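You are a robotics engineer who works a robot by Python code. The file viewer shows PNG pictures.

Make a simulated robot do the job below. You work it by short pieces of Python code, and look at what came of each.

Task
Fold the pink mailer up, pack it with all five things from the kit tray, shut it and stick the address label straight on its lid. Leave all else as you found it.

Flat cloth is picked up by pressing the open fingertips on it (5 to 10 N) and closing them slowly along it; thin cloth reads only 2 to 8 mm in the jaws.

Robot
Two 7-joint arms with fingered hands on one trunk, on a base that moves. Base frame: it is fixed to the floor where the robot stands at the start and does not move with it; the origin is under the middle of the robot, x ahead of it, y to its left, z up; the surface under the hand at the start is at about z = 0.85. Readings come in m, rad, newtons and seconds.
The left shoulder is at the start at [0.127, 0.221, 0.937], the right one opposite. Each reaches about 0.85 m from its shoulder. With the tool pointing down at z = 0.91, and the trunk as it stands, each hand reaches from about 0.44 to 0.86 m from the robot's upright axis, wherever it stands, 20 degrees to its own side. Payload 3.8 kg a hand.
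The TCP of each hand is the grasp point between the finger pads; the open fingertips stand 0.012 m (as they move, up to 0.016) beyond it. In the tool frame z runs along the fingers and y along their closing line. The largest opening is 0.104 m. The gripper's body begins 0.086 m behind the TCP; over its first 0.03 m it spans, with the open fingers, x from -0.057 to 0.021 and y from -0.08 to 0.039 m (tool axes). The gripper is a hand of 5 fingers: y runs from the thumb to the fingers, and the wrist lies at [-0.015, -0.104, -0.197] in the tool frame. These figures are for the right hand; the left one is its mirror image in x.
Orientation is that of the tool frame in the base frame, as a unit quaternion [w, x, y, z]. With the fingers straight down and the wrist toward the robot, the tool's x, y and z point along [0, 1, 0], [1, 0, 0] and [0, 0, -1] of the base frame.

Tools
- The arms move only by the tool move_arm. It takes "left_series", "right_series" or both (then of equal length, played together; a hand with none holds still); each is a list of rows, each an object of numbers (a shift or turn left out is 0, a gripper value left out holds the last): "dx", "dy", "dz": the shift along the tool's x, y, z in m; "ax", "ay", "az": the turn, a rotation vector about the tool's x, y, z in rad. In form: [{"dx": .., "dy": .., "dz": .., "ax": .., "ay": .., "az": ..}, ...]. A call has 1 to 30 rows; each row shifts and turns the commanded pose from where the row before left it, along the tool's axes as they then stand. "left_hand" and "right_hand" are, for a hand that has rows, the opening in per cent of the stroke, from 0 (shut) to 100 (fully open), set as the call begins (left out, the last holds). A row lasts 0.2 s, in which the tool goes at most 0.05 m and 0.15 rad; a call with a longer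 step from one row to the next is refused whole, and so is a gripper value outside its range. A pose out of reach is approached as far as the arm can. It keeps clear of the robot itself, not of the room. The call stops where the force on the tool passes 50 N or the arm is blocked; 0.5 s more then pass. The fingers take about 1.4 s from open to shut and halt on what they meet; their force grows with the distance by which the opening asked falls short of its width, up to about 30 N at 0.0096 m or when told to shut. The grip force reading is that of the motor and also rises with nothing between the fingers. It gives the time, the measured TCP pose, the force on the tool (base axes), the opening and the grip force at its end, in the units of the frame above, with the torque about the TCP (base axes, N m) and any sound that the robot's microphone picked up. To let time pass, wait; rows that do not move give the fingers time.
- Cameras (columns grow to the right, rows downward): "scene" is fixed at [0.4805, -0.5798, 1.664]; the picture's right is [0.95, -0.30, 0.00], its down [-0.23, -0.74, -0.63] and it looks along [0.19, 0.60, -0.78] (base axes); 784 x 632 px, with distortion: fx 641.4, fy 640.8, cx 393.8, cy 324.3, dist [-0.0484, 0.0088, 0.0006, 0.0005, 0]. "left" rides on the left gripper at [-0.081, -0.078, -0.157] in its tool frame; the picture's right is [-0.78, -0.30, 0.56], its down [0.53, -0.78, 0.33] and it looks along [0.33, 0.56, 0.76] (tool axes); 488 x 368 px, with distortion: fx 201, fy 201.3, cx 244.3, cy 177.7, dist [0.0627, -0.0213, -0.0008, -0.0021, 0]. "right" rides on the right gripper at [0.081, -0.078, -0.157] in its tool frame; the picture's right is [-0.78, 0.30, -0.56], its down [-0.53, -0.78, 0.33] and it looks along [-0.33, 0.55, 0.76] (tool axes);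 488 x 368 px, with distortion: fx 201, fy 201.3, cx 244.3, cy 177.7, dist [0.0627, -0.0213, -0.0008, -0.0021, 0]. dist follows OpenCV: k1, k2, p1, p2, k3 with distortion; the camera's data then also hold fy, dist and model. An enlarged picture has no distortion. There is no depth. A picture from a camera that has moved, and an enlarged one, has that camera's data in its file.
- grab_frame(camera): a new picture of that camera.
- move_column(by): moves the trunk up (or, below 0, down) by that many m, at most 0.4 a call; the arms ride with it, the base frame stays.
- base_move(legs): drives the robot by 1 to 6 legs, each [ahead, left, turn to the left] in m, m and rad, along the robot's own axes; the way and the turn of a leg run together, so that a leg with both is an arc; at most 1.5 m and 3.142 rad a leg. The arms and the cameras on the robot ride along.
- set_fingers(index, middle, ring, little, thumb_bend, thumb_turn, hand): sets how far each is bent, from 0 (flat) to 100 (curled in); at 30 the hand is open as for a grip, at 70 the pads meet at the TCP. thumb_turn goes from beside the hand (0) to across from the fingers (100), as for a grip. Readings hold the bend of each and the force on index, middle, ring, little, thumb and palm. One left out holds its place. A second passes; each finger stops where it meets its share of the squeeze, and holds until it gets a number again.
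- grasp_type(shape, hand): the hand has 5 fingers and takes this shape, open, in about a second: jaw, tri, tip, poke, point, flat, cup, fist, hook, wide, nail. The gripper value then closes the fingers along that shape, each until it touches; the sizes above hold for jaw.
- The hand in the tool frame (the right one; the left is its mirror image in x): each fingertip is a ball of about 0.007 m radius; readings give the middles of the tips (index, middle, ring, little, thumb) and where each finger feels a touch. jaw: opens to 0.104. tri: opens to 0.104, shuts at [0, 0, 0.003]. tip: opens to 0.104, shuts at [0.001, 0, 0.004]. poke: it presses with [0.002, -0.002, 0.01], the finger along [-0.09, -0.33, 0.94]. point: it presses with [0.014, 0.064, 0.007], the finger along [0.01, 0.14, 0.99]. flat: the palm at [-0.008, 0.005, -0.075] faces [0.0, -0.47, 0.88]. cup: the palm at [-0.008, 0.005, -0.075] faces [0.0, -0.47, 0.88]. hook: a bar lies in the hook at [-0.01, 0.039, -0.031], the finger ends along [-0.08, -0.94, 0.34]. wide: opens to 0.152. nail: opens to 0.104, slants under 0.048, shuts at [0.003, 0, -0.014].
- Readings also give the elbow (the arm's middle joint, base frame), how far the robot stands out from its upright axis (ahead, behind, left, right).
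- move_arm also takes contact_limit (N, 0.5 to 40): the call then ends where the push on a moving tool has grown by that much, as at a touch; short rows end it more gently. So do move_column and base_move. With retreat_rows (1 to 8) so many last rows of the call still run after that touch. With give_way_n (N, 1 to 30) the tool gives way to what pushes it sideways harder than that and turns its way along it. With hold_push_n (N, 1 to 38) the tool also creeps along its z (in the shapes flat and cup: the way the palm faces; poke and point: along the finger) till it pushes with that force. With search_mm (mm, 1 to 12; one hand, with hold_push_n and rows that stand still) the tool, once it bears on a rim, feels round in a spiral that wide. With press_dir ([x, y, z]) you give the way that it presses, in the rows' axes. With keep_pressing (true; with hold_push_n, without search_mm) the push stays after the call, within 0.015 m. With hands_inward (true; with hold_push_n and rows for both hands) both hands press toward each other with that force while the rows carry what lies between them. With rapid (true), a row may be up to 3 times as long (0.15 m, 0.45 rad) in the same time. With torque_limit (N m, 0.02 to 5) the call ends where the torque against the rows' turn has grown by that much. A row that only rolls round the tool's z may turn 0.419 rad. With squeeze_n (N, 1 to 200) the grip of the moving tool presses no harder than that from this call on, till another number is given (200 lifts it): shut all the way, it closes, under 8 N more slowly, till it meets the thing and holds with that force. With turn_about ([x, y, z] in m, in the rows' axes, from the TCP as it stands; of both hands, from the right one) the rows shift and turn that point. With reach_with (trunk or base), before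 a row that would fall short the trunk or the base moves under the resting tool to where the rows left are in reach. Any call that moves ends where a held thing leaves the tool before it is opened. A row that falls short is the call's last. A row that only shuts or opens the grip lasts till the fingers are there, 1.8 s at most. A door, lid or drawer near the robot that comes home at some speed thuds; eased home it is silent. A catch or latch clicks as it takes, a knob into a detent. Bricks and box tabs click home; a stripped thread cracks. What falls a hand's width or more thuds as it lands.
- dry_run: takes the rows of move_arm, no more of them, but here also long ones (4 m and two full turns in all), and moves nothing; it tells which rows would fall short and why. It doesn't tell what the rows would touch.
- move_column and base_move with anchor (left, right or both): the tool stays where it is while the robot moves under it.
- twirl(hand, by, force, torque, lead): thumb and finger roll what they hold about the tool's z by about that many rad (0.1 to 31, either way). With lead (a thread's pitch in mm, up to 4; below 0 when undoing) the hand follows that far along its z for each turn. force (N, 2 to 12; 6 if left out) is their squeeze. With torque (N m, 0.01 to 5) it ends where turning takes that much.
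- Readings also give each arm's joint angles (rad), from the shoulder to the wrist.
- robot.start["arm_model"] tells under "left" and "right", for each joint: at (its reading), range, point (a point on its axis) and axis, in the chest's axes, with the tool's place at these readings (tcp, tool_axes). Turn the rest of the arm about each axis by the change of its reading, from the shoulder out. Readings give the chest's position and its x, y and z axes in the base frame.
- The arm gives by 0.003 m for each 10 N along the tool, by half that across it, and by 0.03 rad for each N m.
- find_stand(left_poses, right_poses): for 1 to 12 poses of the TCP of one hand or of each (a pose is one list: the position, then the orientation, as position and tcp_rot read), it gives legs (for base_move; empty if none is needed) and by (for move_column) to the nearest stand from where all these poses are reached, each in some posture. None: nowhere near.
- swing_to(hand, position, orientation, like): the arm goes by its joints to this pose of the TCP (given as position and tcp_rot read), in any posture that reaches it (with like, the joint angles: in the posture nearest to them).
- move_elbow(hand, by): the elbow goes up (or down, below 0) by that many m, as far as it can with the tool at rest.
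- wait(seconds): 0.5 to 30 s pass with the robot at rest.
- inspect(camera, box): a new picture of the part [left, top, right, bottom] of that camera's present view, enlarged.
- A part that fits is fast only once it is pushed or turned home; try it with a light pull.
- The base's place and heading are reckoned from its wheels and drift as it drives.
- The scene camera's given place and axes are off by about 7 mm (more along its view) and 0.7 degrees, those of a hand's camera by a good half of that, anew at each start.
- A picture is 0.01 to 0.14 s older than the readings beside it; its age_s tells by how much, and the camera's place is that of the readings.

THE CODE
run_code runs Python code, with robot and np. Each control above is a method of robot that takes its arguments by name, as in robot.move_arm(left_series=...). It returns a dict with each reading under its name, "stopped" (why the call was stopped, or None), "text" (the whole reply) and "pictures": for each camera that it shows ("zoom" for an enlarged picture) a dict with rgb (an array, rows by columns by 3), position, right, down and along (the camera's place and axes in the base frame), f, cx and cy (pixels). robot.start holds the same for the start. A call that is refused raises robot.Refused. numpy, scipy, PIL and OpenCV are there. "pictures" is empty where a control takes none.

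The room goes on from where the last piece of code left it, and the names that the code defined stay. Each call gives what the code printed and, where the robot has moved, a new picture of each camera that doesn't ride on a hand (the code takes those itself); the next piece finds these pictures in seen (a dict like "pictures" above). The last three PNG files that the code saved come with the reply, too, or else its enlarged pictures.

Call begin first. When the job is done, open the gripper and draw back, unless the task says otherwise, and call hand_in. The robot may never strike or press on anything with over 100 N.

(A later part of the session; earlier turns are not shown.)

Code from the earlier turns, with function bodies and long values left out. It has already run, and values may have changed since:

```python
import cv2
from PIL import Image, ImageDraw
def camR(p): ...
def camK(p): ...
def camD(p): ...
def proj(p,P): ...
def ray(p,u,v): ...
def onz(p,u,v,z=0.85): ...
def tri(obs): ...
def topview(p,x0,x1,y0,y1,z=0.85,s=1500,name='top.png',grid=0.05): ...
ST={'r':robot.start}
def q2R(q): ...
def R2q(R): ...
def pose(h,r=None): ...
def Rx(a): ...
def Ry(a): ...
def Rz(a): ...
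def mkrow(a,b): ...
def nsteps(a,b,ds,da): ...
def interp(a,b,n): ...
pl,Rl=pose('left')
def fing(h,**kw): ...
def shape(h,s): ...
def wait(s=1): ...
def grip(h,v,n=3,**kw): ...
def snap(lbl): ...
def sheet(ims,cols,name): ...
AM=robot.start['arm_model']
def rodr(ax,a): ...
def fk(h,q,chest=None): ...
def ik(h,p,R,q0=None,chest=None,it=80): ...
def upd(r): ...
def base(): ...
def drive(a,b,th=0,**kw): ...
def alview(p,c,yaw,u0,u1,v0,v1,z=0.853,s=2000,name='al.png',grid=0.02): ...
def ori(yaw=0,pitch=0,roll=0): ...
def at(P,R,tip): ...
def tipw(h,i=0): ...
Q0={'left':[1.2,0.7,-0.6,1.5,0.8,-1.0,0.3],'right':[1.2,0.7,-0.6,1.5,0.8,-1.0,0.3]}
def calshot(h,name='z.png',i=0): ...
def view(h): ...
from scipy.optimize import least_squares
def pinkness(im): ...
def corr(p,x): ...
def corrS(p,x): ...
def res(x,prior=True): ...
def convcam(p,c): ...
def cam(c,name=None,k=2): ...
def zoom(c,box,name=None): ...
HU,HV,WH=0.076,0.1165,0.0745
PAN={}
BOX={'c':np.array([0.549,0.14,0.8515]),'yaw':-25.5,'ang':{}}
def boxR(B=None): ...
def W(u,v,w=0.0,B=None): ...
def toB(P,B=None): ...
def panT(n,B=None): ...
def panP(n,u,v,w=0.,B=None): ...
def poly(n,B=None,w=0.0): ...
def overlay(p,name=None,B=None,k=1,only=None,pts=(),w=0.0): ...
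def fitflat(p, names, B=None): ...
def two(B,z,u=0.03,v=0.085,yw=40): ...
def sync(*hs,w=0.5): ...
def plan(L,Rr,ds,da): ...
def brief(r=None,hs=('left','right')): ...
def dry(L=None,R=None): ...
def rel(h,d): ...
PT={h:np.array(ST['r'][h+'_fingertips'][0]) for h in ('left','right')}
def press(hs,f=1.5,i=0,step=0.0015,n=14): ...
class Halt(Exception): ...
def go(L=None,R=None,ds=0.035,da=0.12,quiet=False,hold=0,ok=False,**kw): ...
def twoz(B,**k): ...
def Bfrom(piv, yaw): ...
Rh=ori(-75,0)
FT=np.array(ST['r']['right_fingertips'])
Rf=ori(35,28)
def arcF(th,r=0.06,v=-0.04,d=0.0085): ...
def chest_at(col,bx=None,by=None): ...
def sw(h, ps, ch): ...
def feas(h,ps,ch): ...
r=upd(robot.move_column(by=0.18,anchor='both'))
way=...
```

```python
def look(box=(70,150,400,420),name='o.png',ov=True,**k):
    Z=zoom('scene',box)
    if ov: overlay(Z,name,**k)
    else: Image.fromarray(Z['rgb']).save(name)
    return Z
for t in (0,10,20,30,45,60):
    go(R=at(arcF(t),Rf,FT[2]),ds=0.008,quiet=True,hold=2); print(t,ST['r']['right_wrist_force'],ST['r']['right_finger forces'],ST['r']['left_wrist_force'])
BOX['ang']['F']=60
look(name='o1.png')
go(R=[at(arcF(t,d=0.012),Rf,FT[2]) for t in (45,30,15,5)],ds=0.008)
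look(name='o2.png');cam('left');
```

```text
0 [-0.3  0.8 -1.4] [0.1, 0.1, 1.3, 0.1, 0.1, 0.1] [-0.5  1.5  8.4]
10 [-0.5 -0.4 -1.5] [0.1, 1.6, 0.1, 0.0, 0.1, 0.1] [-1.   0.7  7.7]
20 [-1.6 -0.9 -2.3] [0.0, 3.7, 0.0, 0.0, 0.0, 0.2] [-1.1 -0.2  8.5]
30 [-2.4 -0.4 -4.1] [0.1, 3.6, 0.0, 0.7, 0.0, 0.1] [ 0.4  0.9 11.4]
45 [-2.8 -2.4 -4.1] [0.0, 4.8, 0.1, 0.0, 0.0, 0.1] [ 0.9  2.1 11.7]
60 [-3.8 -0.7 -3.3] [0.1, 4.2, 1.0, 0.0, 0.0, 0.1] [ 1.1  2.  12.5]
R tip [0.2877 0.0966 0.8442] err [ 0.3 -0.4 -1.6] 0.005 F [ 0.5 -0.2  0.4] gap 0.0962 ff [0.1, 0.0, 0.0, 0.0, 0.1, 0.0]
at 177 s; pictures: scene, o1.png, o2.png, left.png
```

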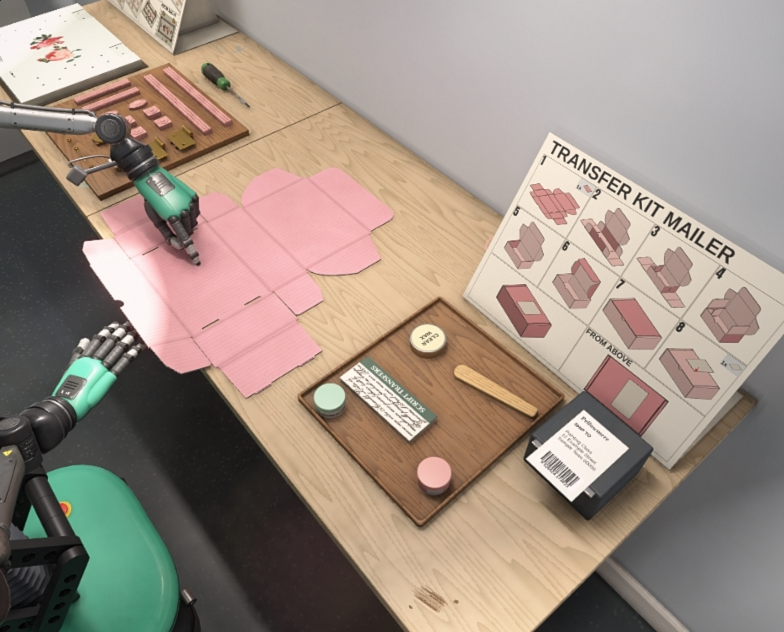

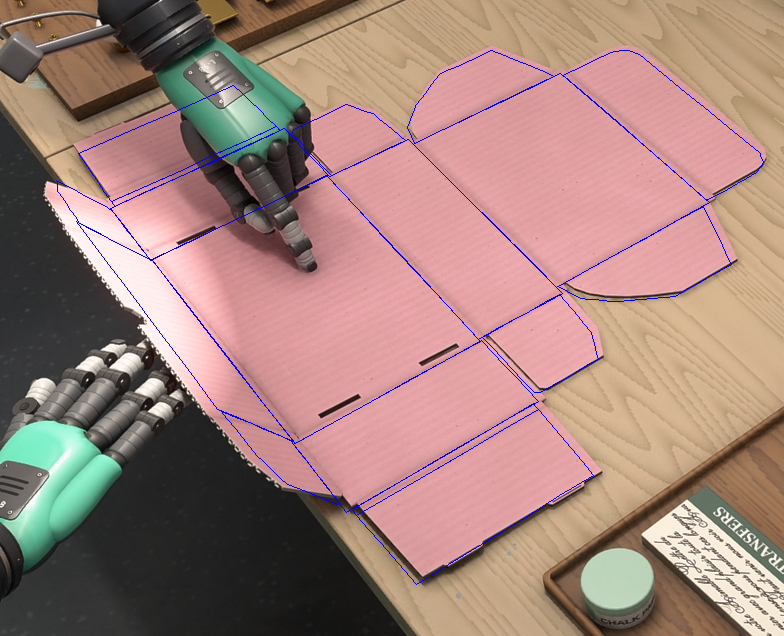

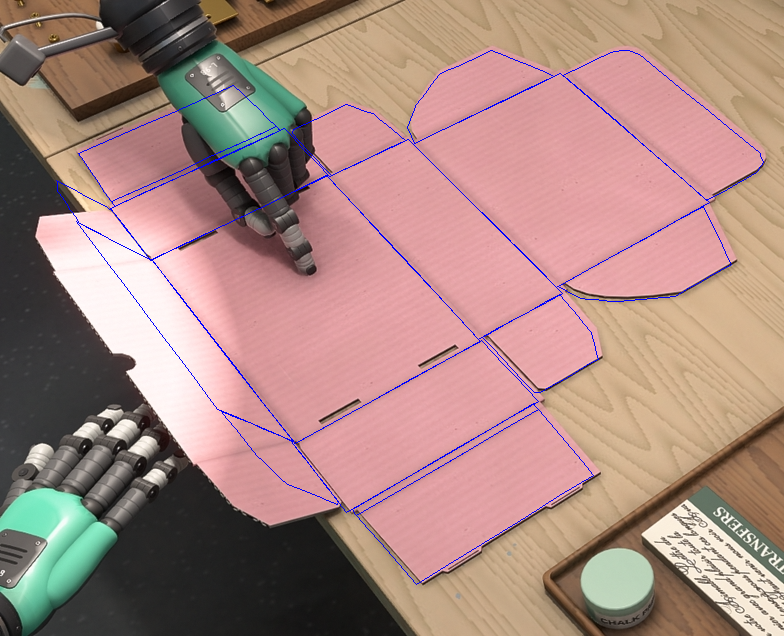

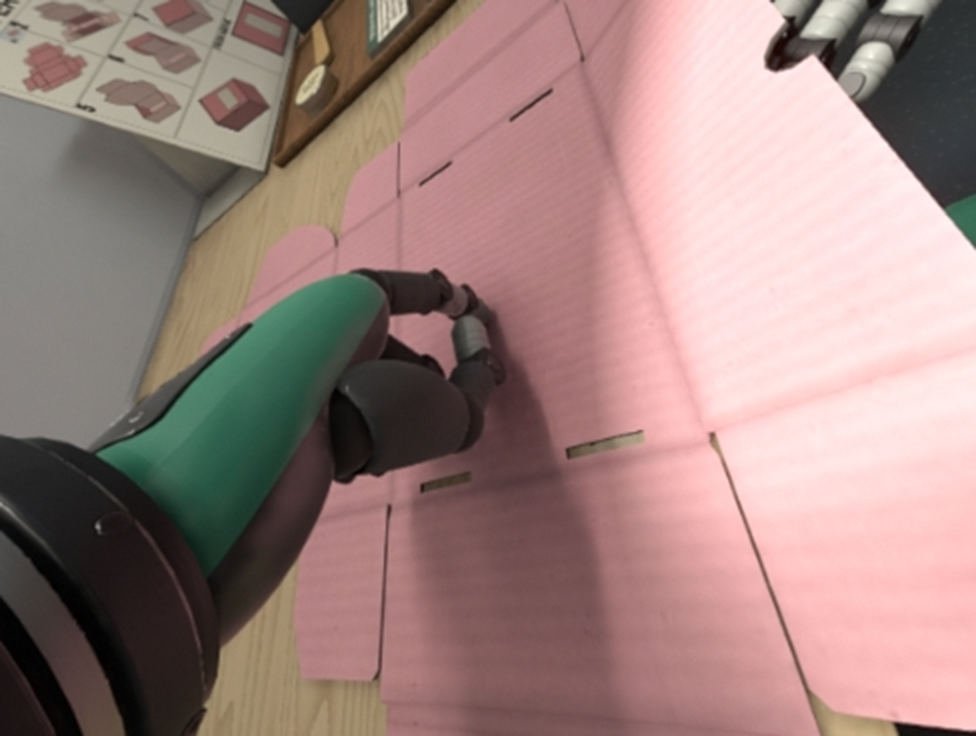

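```python
Z=zoom('scene',(70,150,400,420))
def fitang(obs,free,B=None,pose_=False):
    # obs: (picture, panel, (u,v), (px,py))
    B=B or BOX
    def mk(x):
        B2=dict(B,ang=dict(B['ang'],**dict(zip(free,x))))
        if pose_: B2['c']=np.array([x[-3],x[-2],B['c'][2]]);B2['yaw']=x[-1]
        return B2
    f=lambda x: np.concatenate([proj(p,panP(n,uv[0],uv[1],0,mk(x)))[0]-px for p,n,uv,px in obs])
    x0=[B['ang'].get(n,0)+0.01 for n in free]+([B['c'][0],B['c'][1],B['yaw']+0.01] if pose_ else [])
    s=least_squares(f,x0,x_scale=[1]*len(free)+([1e-3,1e-3,0.5] if pose_ else [])); print(dict(zip(free,s.x.round(1))),s.x[len(free):],'res',s.fun.round(1)); B.update(mk(s.x)); return s.x
fitang([(Z,'eFL',(-.133,.186),(46,183))],['F'])
fitang([(Z,'eFL',(-.133,.186),(40,216)),(Z,'eFR',(-.133,-.186),(270,526))],['F'])
```

```text
{'F': np.float64(53.4)} [] res [5.7 4. ]
{'F': np.float64(26.4)} [] res [ 0.1  0.3 -4.5 -1.3]
at 177 s; pictures: 222_zoom.png
```

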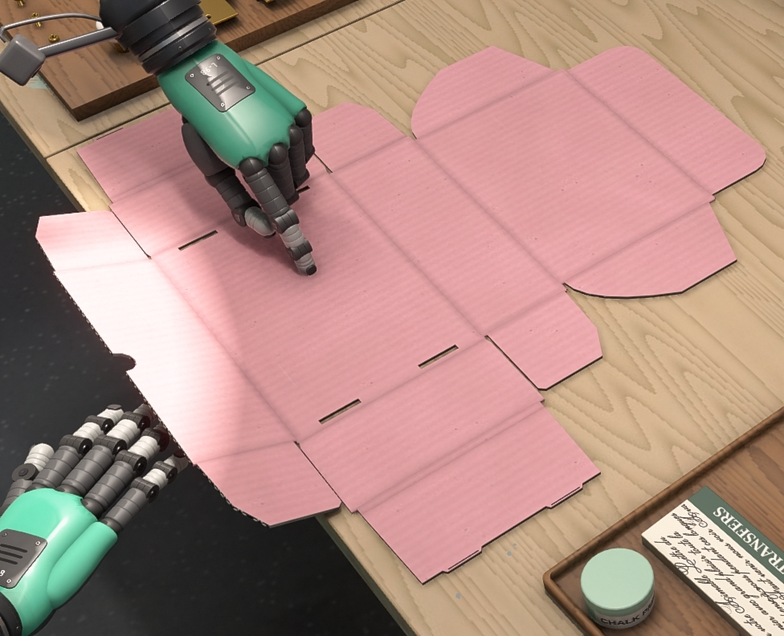

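```python
MCP=np.array([[0.010,0.018,-0.073],[-0.011,0.027,-0.068],[-0.031,0.020,-0.072],[-0.048,0.006,-0.078]])
FL=[(0.045,0.025,0.021),(0.045,0.025,0.021),(0.045,0.025,0.021),(0.040,0.022,0.019)]
E1=np.array([0,0.88,0.47]);E2=np.array([0,0.47,-0.88]);E3=np.array([1.,0,0])
def fchain(i,tip):
    m=MCP[i];L=FL[i]; d=tip-m; D=np.hypot(d[1],d[2]); best=None
    for b in np.radians(np.linspace(0,110,45)):
        v=np.array([L[0]+L[1]*np.cos(b)+L[2]*np.cos(1.7*b),L[1]*np.sin(b)+L[2]*np.sin(1.7*b)]); e=abs(np.linalg.norm(v)-D)
        if best is None or e<best[0]: best=(e,b,v)
    _,b,v=best; a0=np.arctan2(d[2],d[1])-np.arctan2(v[1],v[0])
    p1=m+np.array([d[0]*0.5,L[0]*np.cos(a0),L[0]*np.sin(a0)]); p2=p1+np.array([d[0]*0.27,L[1]*np.cos(a0+b),L[1]*np.sin(a0+b)])
    return [m,p1,p2,tip]
def handmodel(h,tips=None):
    t=np.array(ST['r'][h+'_fingertips'] if tips is None else tips,float).copy(); sg=1 if h=='right' else -1; t[:,0]*=sg
    S=[];N=[]
    def cap(a,b,r0,r1,n,nm):
        for k in np.linspace(0,1,n): S.append(np.r_[a+(b-a)*k,r0+(r1-r0)*k]); N.append(nm)
    for i,nm in enumerate(['ix','md','rg','lt']):
        c=fchain(i,t[i]); cap(c[0],c[1],0.011,0.01,5,nm+'1');cap(c[1],c[2],0.009,0.0085,3,nm+'2');cap(c[2],c[3],0.008,0.007,4,nm+'3')
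    for x in (0.009,-0.011,-0.03,-0.045):
        cap(-0.025*E1+0.08*E2+x*E3,-0.09*E1+0.085*E2+(x*0.7-0.005)*E3,0.014,0.019,6,'palm')
    cm=np.array([0.012,-0.034,-0.105]); d=t[4]-cm; D=np.linalg.norm(d)
    out=np.cross(d/D,np.cross(np.array([0.5,-0.85,0.1]),d/D)); out/=np.linalg.norm(out); bow=np.sqrt(max(0,0.118**2-D**2))*0.42
    a=cm+d*0.45+out*bow;b=cm+d*0.78+out*bow*0.8
    cap(cm,a,0.018,0.014,5,'th1');cap(a,b,0.011,0.01,4,'th2');cap(b,t[4],0.009,0.007,4,'th3')
    cap(np.array([-0.015,-0.066,-0.146]),np.array([-0.015,-0.1045,-0.1972]),0.04,0.05,3,'wrist')
    cap(np.array([0.085,-0.085,-0.167]),np.array([0.04,-0.09,-0.17]),0.021,0.01,3,'cam')
    S=np.array(S);S[:,0]*=sg; return S,N
def handw(h,ps=None,tips=None):
    S,N=handmodel(h,tips); p,R=ps or pose(h); S=S.copy(); S[:,:3]=S[:,:3]@R.T+p; return S,N
def drawhand(im,p,S,k=1,col=(255,255,0)):
    d=ImageDraw.Draw(im); uv=proj(p,S[:,:3])*k; rad=S[:,3]*p['f']*k/np.maximum(0.02,(S[:,:3]-p['position'])@p['along'])
    for (u,v),r in zip(uv,rad):
        if u>-5e3: d.ellipse([u-r,v-r,u+r,v+r],outline=col)
    return im
def pdist(n,P,B=None):
    R,t=panT(n,B); Q=(P-t)@R; pg=np.array(PAN[n][3],np.float32)*1000
    o=np.array([max(0,-cv2.pointPolygonTest(pg,(float(q[0]*1000),float(q[1]*1000)),True))/1000 for q in Q])
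    return np.hypot(o,Q[:,2])-0.0015
def clear(h,ps,B=None,tips=None,lim=0.008,pr=True):
    S,N=handw(h,ps,tips); out=[]
    for n in PAN:
        d=pdist(n,S[:,:3],B)-S[:,3]; i=d.argmin()
        if d[i]<lim: out.append('%s:%s %.0f'%(n,N[i],d[i]*1000))
    m=S[:,0]+S[:,3]>0.359
    if m.any():
        d=np.where(m,S[:,2]-S[:,3]-0.85,9); i=d.argmin()
        if d[i]<lim: out.append('table:%s %.0f'%(N[i],d[i]*1000))
    if pr: print(h[0],out)
    return out
def hh(pl,pr_,tl=None,tr=None):
    A,Na=handw('left',pl,tl);Bq,Nb=handw('right',pr_,tr)
    D=np.linalg.norm(A[:,None,:3]-Bq[None,:,:3],axis=2)-A[:,None,3]-Bq[None,:,3]; i,j=np.unravel_index(D.argmin(),D.shape); return round(float(D[i,j]),3),Na[i],Nb[j]
Z=zoom('scene',(0,90,300,470)); im=Image.fromarray(Z['rgb']).resize((int(Z['rgb'].shape[1]*2),int(Z['rgb'].shape[0]*2)),Image.LANCZOS)
for h in ('left','right'): drawhand(im,Z,handw(h)[0],2)
im.save('o.png')
p=cam('right',False); im=Image.fromarray(p['rgb']).resize((976,736),Image.LANCZOS); drawhand(im,p,handw('left')[0],2).save('o2.png')
```

```text
at 177 s; pictures: o.png, o2.png
```

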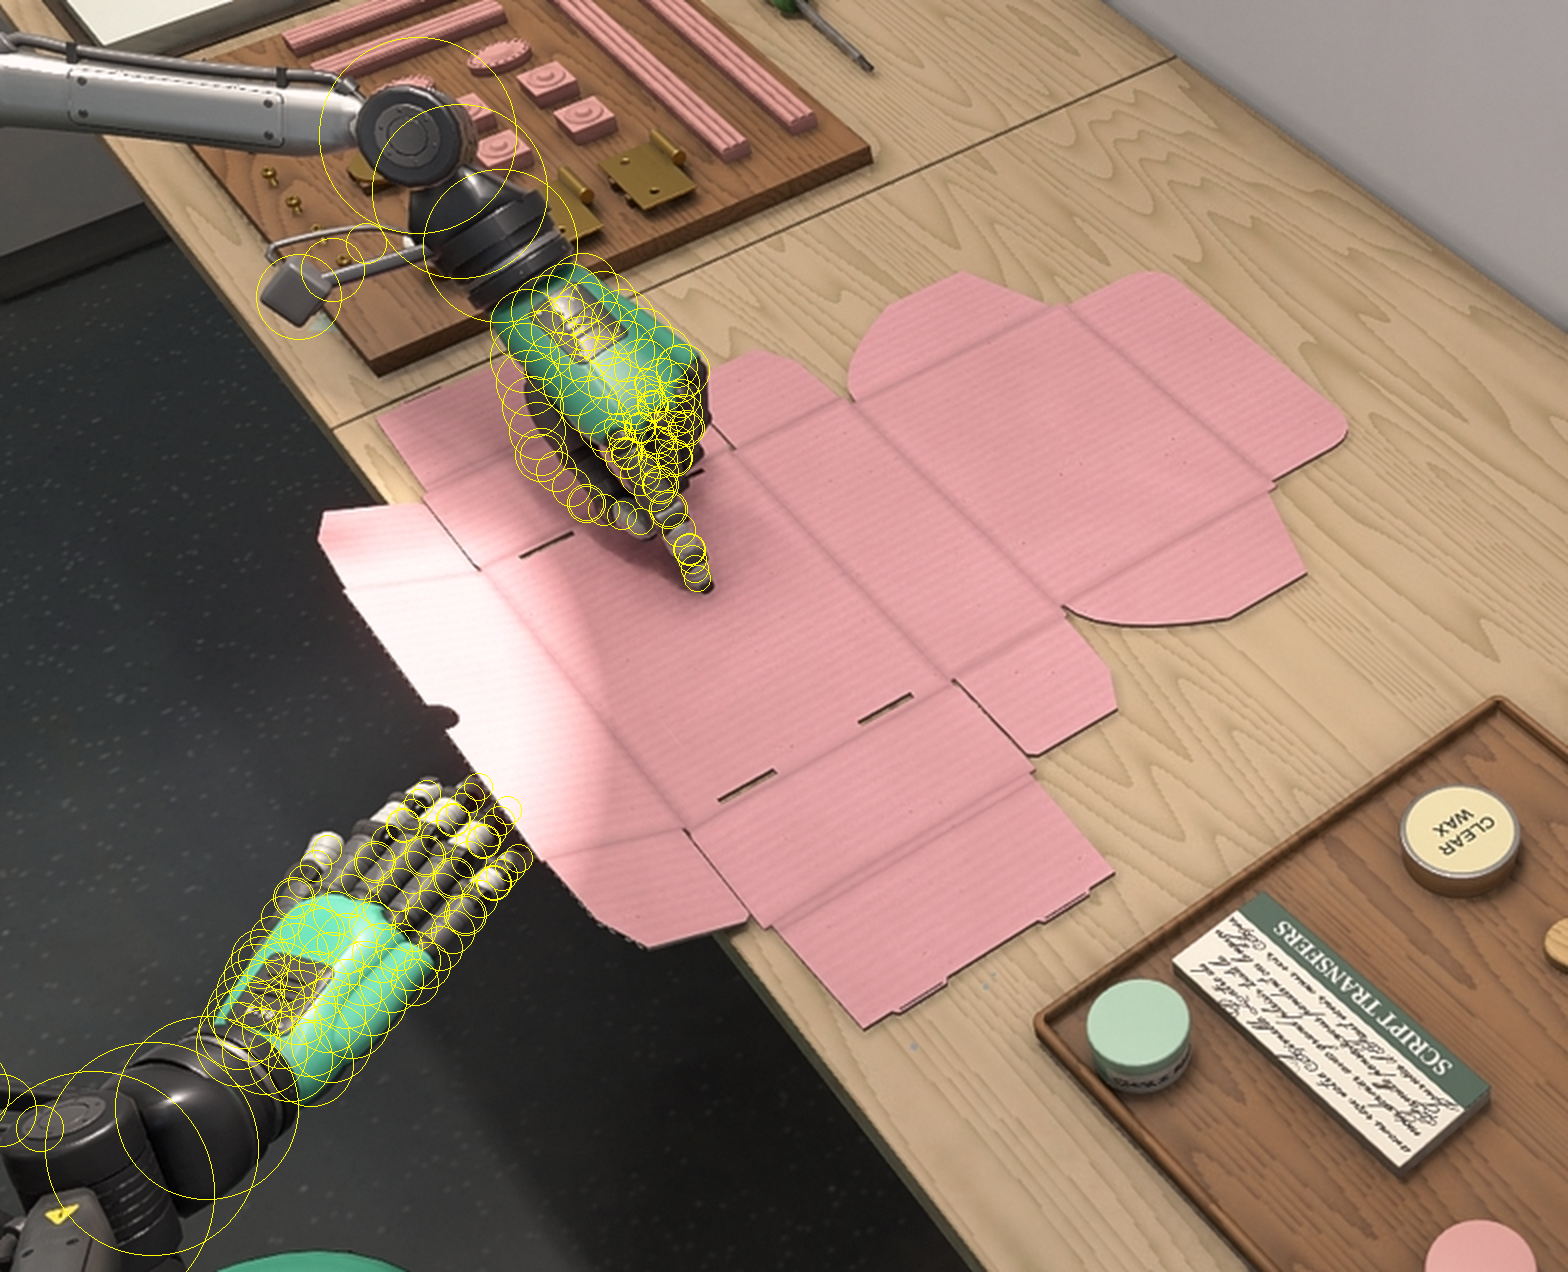

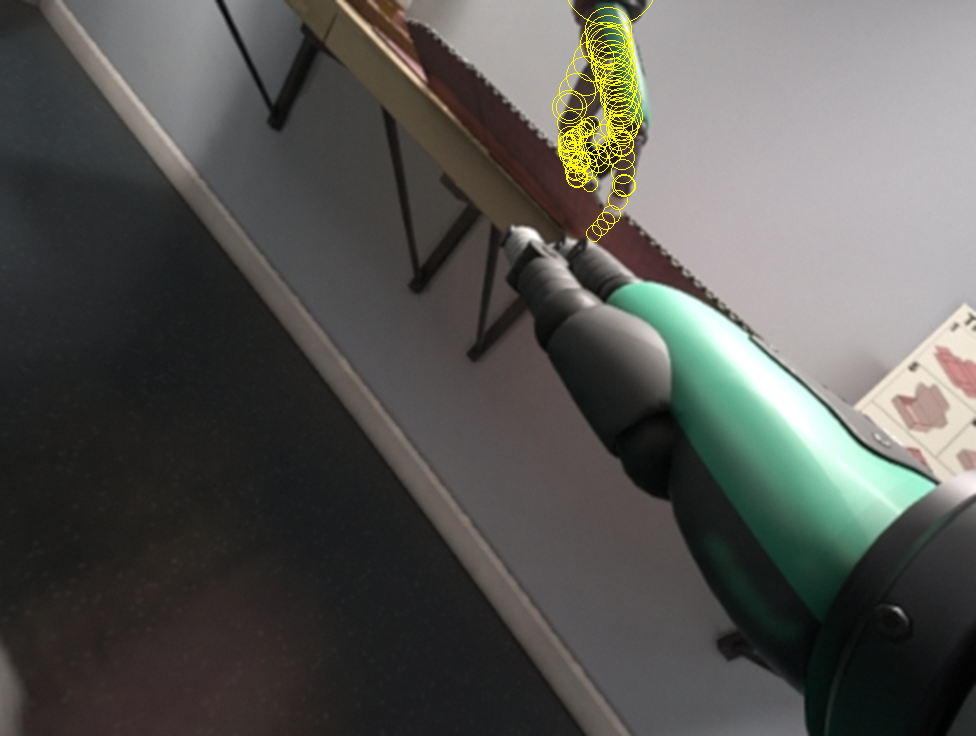

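```python
_hm=handmodel
def handmodel(h,tips=None):
    S,N=_hm(h,tips)
    for i,n in enumerate(N):
        if n=='palm': S[i,:3]+=0.003*E2; S[i,3]+=0.002
    return S,N
def panT(n,B=None):
    B=B or BOX; par,hp,od,_=PAN[n]
    if par is None:
        R=boxR(B); Ri=Ry(-B.get('tilt',0)); h=np.array([B.get('piv',-HU),0,0]); return R@Ri,B['c']+R@(h-Ri@h)
    R,t=panT(par,B); ax=np.cross([od[0],od[1],0],[0,0,1.]); Ri=rodr(ax,np.radians(B['ang'].get(n,0))); h=np.array([hp[0],hp[1],0.])
    return R@Ri,t+R@(h-Ri@h)
def withang(B=None,**a):
    B=B or BOX; t={k:a.pop(k) for k in ('tilt','piv') if k in a}; return dict(B,ang=dict(B['ang'],**a),**t)
go(R=[at(W(-0.19,-0.08,0.0),Rf,FT[2]),at(W(-0.19,-0.10,0.12),Rf,FT[2]),at(W(0.0,-0.14,0.14),ori(60,15),FT[2]),at(W(0.12,-0.2,0.12),ori(70,12),FT[2])],quiet=True)
go(L=rel('left',[0,0,0.07]),quiet=True)
go(L=at(W(-0.10,0.08,0.08),ori(-85,0),PT['left']),quiet=True)
r=upd(robot.move_column(by=-0.23,anchor='both')); print(r['stopped'],r['chest position'],r['trunk travel left (down, up)'])
fing('right',thumb_bend=0,thumb_turn=0)
sync(w=1.5); brief(); print(ST['r']['left_elbow'],ST['r']['right_elbow'],ST['r']['right_fingertips'])
Z=look(); fitflat(Z,['tuck','fL','fR','IL','IR','eBL','eBR']); overlay(Z,'o.png')
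```

```text
None [-0.0249  0.088   1.0367] [-0.116, 0.34]
L tip [0.3521 0.1836 0.9334] err [0. 0. 0.] 0.0 F [ 0.5 -0.2  0.2] gap 0.0957 ff [0.0, 0.0, 0.1, 0.0, 0.0, 0.0]
R tip [ 0.5355 -0.0808  0.9701] err [0. 0. 0.] 0.0 F [ 0.3 -0.1  0.5] gap 0.1686 ff [0.0, 0.0, 0.0, 0.0, 0.0, 0.0]
[0.1547 0.5706 1.0064] [ 0.1676 -0.3861  1.0402] [[0.0114, 0.0962, -0.0253], [-0.0105, 0.1063, -0.0187], [-0.0328, 0.0967, -0.024], [-0.0549, 0.0755, -0.0373], [0.1071, -0.0465, -0.0899]]
fit [0.4566 0.1043 1.0714]
at 192 s; pictures: scene, o.png
```

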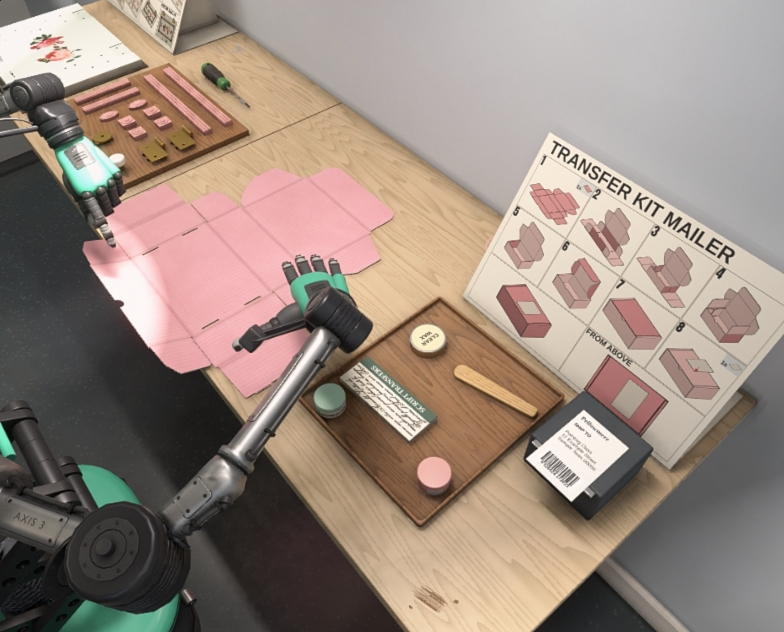

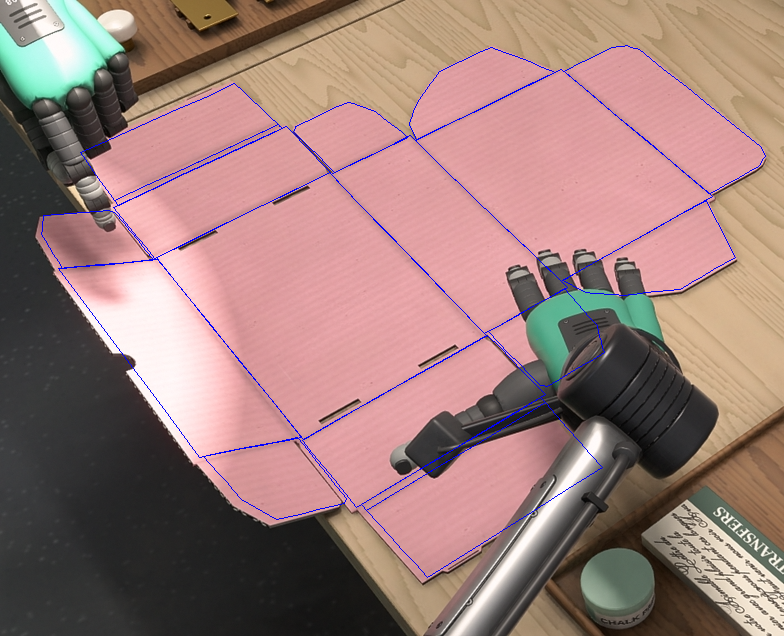

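```python
fitang([(Z,'base',(0.04,0.1105),(291,194)),(Z,'base',(-0.04,0.1105),(198,240)),(Z,'base',(0.04,-0.1105),(438,355)),(Z,'base',(-0.04,-0.1105),(339,410))],[],pose_=True)
FT=np.array(ST['r']['right_fingertips'])
Rs=ori(75,10)
go(R=at(W(0.19,-0.215,0.08),Rs,FT[0]),quiet=True)
Rl=ori(-85,0)
def onF(th,r=0.06,v=0.04,d=-0.009): return arcF(th,r,v,d)
go(L=at(onF(40),Rl,PT['left']),quiet=True)
go(L=[at(onF(t),Rl,PT['left']) for t in (26,18,10,4)],ds=0.006,hold=1)
look(ov=False);cam('right');
```

```text
{} [0.4544 0.1064 0.8076] res [-0.1  1.8  1.2  0.4 -1.7 -0.3  0.6 -1.3]
R tip [ 0.6391 -0.1067  0.9325] err [-9.2 -0.3  0.4] 0.011 F [0.9 0.6 0. ] gap 0.1688 ff [0.1, 0.1, 0.1, 0.0, 0.0, 0.0]
  >> right hand out of reach, approached as far as the arm can: row 4 (row 4: the arm is stretched; short by 0.007 m and 0.0 rad)
Traceback (most recent call last):
  File "code36", line 4, in <module>
    go(R=at(W(0.19,-0.215,0.08),Rs,FT[0]),quiet=True)
    ~~^^^^^^^^^^^^^^^^^^^^^^^^^^^^^^^^^^^^^^^^^^^^^^^
  File "code24", line 14, in go
    if not ok: raise Halt(r['stopped'] or 'short')
               ^^^^^^^^^^^^^^^^^^^^^^^^^^^^^^^^^^^
Halt: short
at 194 s; pictures: scene
```

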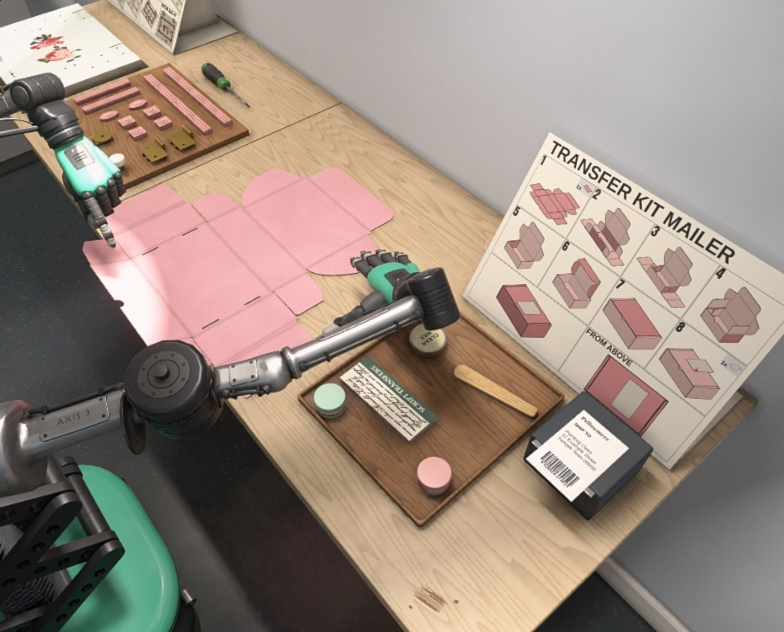

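```python
Rs=ori(64,10)
go(R=at(W(0.175,-0.215,0.07),Rs,FT[0]),quiet=True)
Rl=ori(-85,0)
def onF(th,r=0.06,v=0.04,d=-0.009): return arcF(th,r,v,d)
go(L=at(onF(40),Rl,PT['left']),quiet=True)
go(L=[at(onF(t),Rl,PT['left']) for t in (26,18,10,4)],ds=0.006,hold=1)
Z=look(ov=False);cam('right');
```

```text
L tip [0.32   0.1436 0.8665] err [0.2 0.7 1.9] 0.006 F [-0.1  0.3  1.9] gap 0.0001 ff [2.1, 0.1, 0.0, 0.1, 0.0, 0.0]
at 198 s; pictures: scene, o.png, right.png
```

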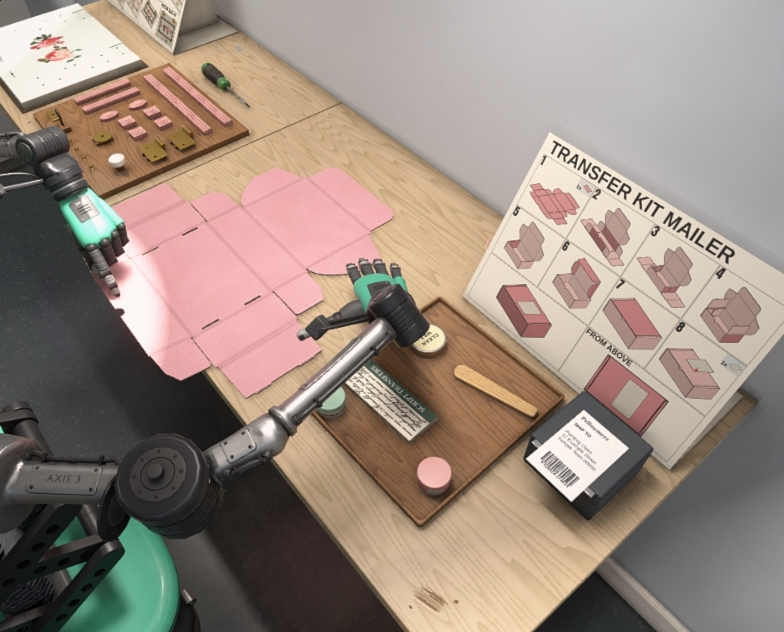

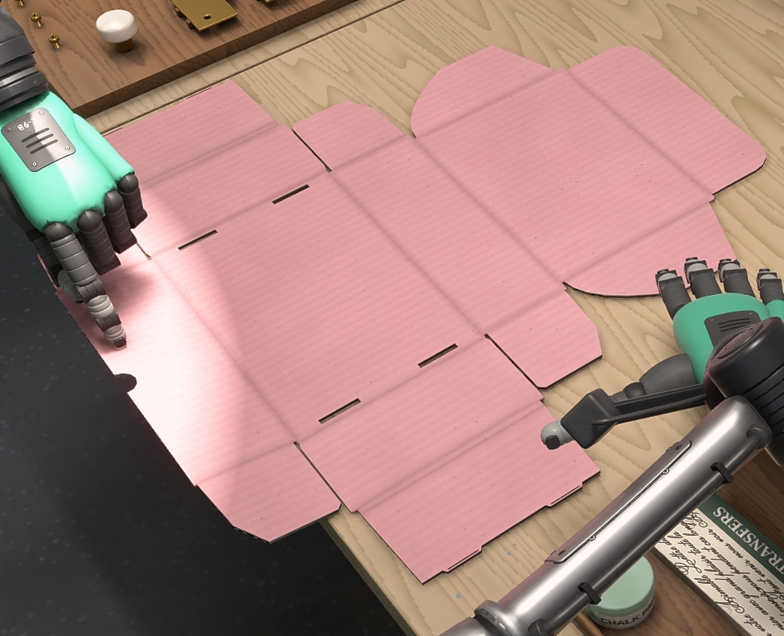

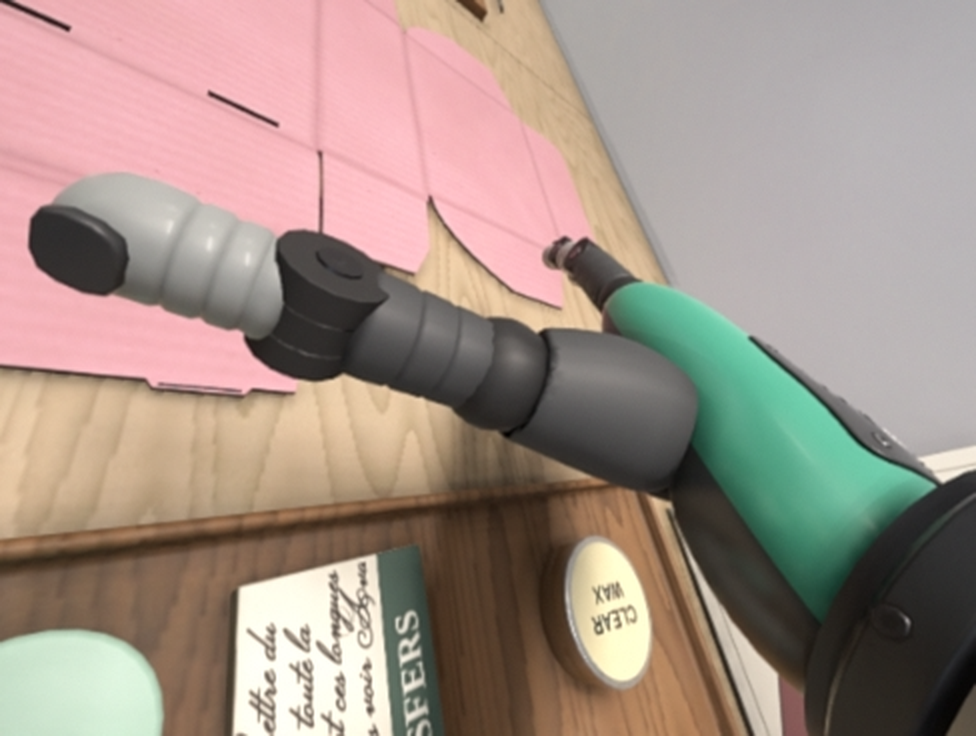

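```python
for t in (-2,-8,-14):
    go(L=at(onF(t),Rl,PT['left']),ds=0.004,hold=1)
Z=look(ov=False);cam('right');
```

```text
L tip [0.3164 0.1424 0.8609] err [-0.8 -0.4  2. ] 0.007 F [ 0.9 -0.1  2.1] gap 0.0001 ff [2.3, 0.0, 0.0, 0.0, 0.0, 0.1]
L tip [0.318  0.1427 0.8581] err [ 0.5 -0.7  4.3] 0.01 F [-0.4 -0.3  3.7] gap 0.0959 ff [3.9, 0.0, 0.0, 0.0, 0.0, 0.0]
L tip [0.3173 0.1426 0.8492] err [-0.4 -0.5  2.3] 0.01 F [ 0.4 -0.1  3.9] gap 0.0 ff [3.8, 0.0, 0.1, 0.0, 0.0, 0.1]
at 201 s; pictures: scene, o.png, right.png
```

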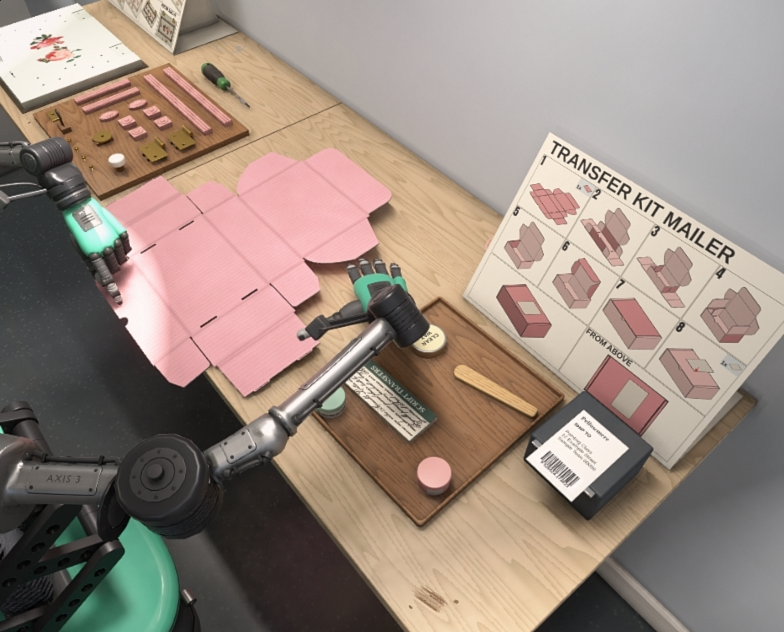

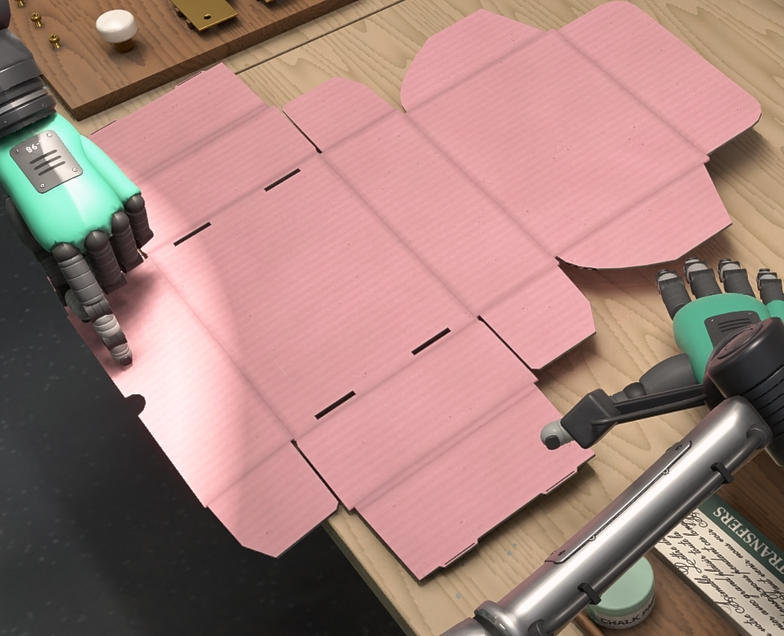

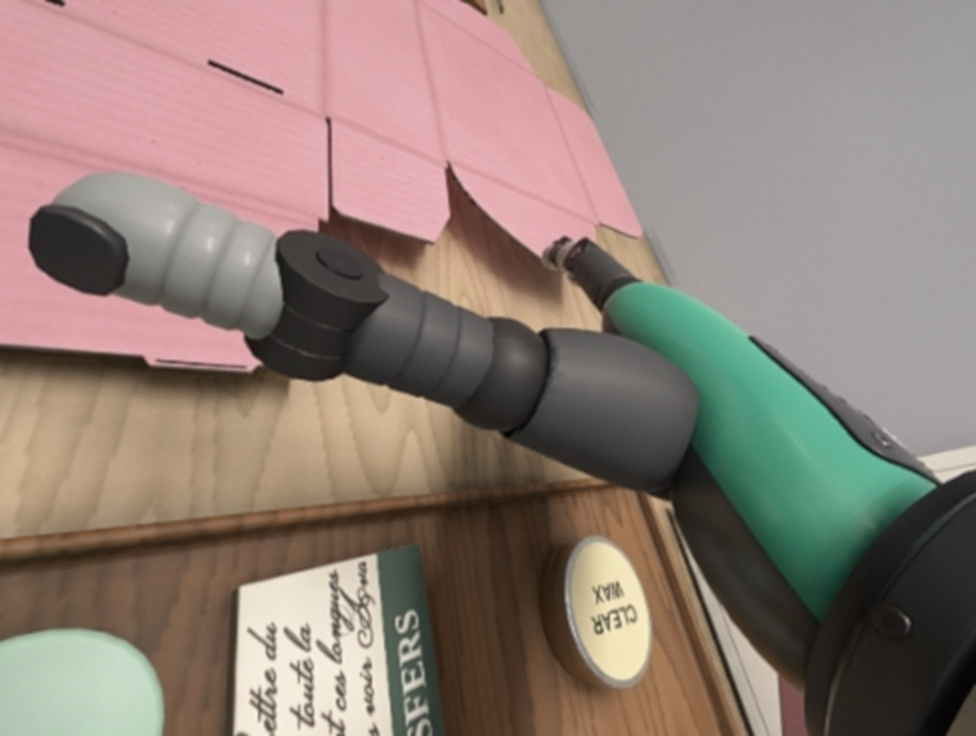

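```python
def onplane(p,u,v,n,P0):
    d=ray(p,u,v);o=p['position'];return o+d*np.dot(P0-o,n)/np.dot(d,n)
for px,v in [((731,225),-0.172),((672,264),-0.172),((594,332),-0.187),((594,455),-0.271)]:
    print(toB(onplane(Z,*px,boxR()[:,1],W(0,v))))
def tiltfit(obs):
    f=lambda x: np.concatenate([proj(p,panP(n,uv[0],uv[1],0,withang(tilt=x[0],piv=-0.09,B=None)|{'ang':dict(BOX['ang'],B=x[1])}))[0]-px for p,n,uv,px in obs])
    s=least_squares(f,[5,0.1]);print(s.x,s.fun.round(1));return s.x
x=tiltfit([(Z,'fR',(.269,-.171),(731,225)),(Z,'base',(0.04,-0.1105),(431,341)),(Z,'base',(0.04,0.1105),(282,180)),(Z,'fL',(.269,.171),(482,11))])
BT=withang(tilt=x[0],piv=-0.09);BT['ang']=dict(BOX['ang'],B=x[1],F=-5)
for u,v,z in [(0.2,-0.19,0.014),(0.205,-0.16,0.014),(0.21,-0.13,0.014),(0.215,-0.11,0.014)]:
    clear('right',at(W(u,v,z),Rs,FT[0]),BT,lim=0.02); print(sw('right',[at(W(u,v,z),Rs,FT[0])],(ST['r']['chest position'],ST['r']['chest axes'].T)))
```

```text
[ 0.2685 -0.172   0.0365]
[ 0.2122 -0.172   0.0311]
[ 0.13   -0.187   0.0265]
[ 0.0692 -0.271   0.0164]
[ 7.6434 -2.9681] [-2.5 -1.  -0.2 -1.3  2.2  0.3 -0.2  1.4]
r ['table:md3 4']
[0.5874]
r ['fR:ix3 7', 'table:md3 4']
[0.5841]
r ['IR:th2 20', 'fR:md1 -5', 'table:md3 4']
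[0.5824]
r ['lid:ix3 11', 'IR:th2 20', 'fR:ix1 -10', 'table:md3 4']
[0.5838]
at 201 s; pictures: none, as the robot has not moved
```

```python
go(L=at(onF(-21),Rl,PT['left']),ds=0.004,hold=1)
go(R=[at(W(0.185,-0.21,0.04),Rs,FT[0]),at(W(0.19,-0.2,0.017),Rs,FT[0])],ds=0.015)
Z=look(ov=False,name='o1.png');cam('right');
```

```text
L tip [0.3174 0.1431 0.8398] err [-0.9 -1.3  1.7] 0.012 F [0.4 0.6 2.9] gap 0.0 ff [3.5, 0.1, 0.1, 0.0, 0.0, 0.0]
R tip [ 0.6469 -0.0882  0.8702] err [0.3 2.5 1.9] 0.007 F [ 0.7 -0.3 -0.5] gap 0.1688 ff [0.1, 0.0, 0.0, 0.1, 0.1, 0.1]
at 203 s; pictures: scene, o1.png, right.png
```

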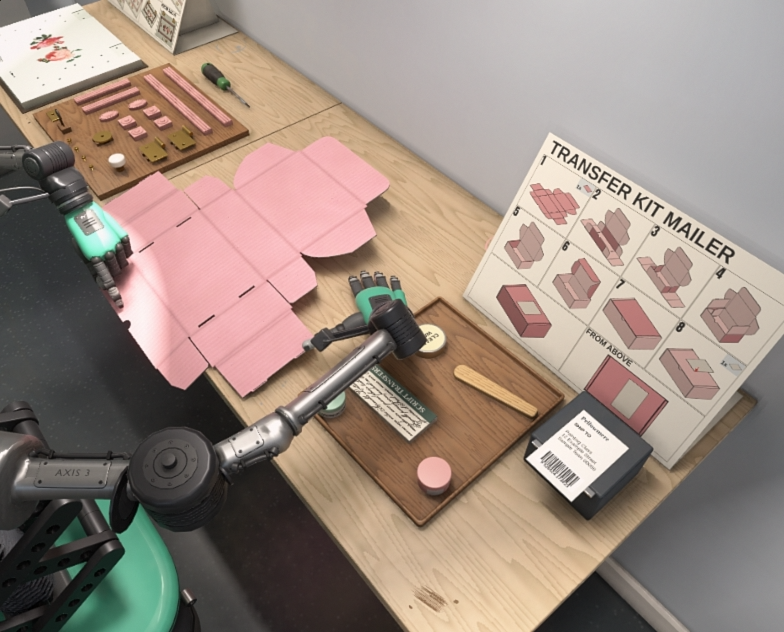

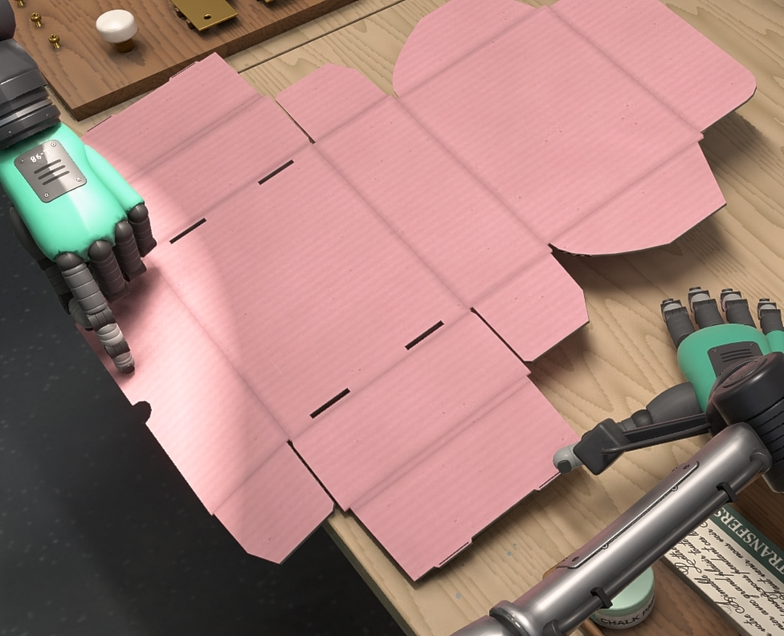

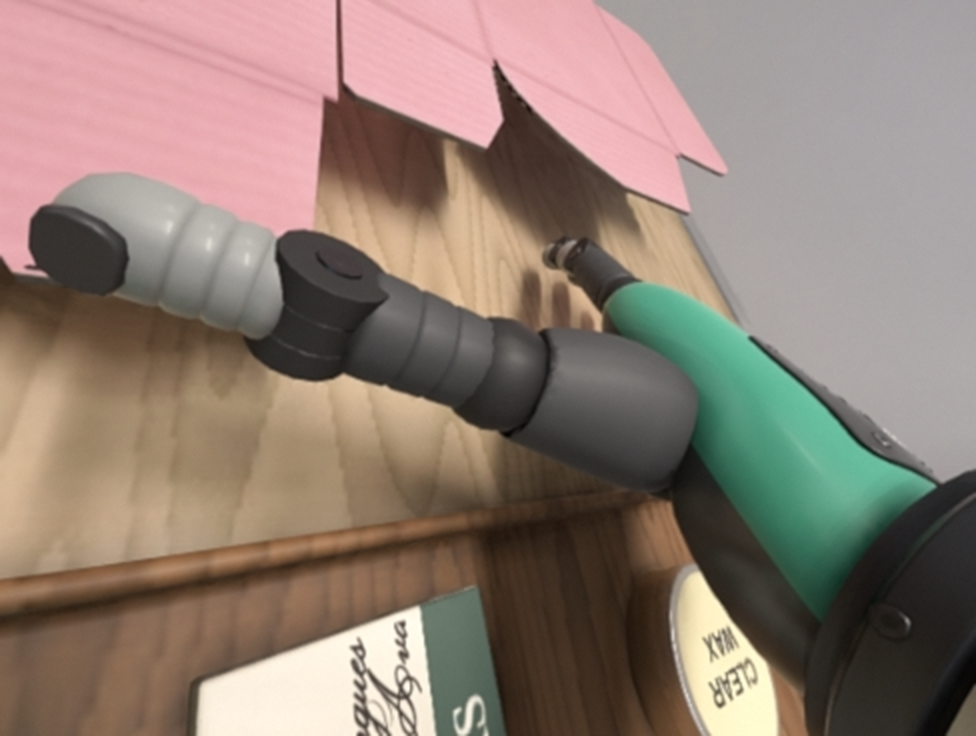

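```python
go(R=at(W(0.215,-0.115,0.02),ori(68,17),FT[0]),ds=0.012)
go(L=[at(onF(t),Rl,PT['left']) for t in (-10,0,10,20,30,45)],ds=0.006)
Rh=ori(-25,0)
go(L=[rel('left',[0.02,0,0.04]),at(W(0.0,0.03,0.08),Rh,PT['left'])],quiet=True)
Z=look(ov=False,name='o1.png');cam('right');cam('left');
```

```text
R tip [ 0.6706 -0.0029  0.8738] err [0.1 2.5 2.4] 0.006 F [-0.4 -0.1 -0.5] gap 0.1688 ff [0.1, 0.0, 0.0, 0.0, 0.1, 0.1]
L tip [0.341  0.1465 0.9008] err [-1.3  1.5  0.2] 0.004 F [ 0.2 -0.1 -0.1] gap 0.0 ff [0.0, 0.0, 0.0, 0.0, 0.1, 0.0]
at 211 s; pictures: scene, o1.png, right.png, left.png
```

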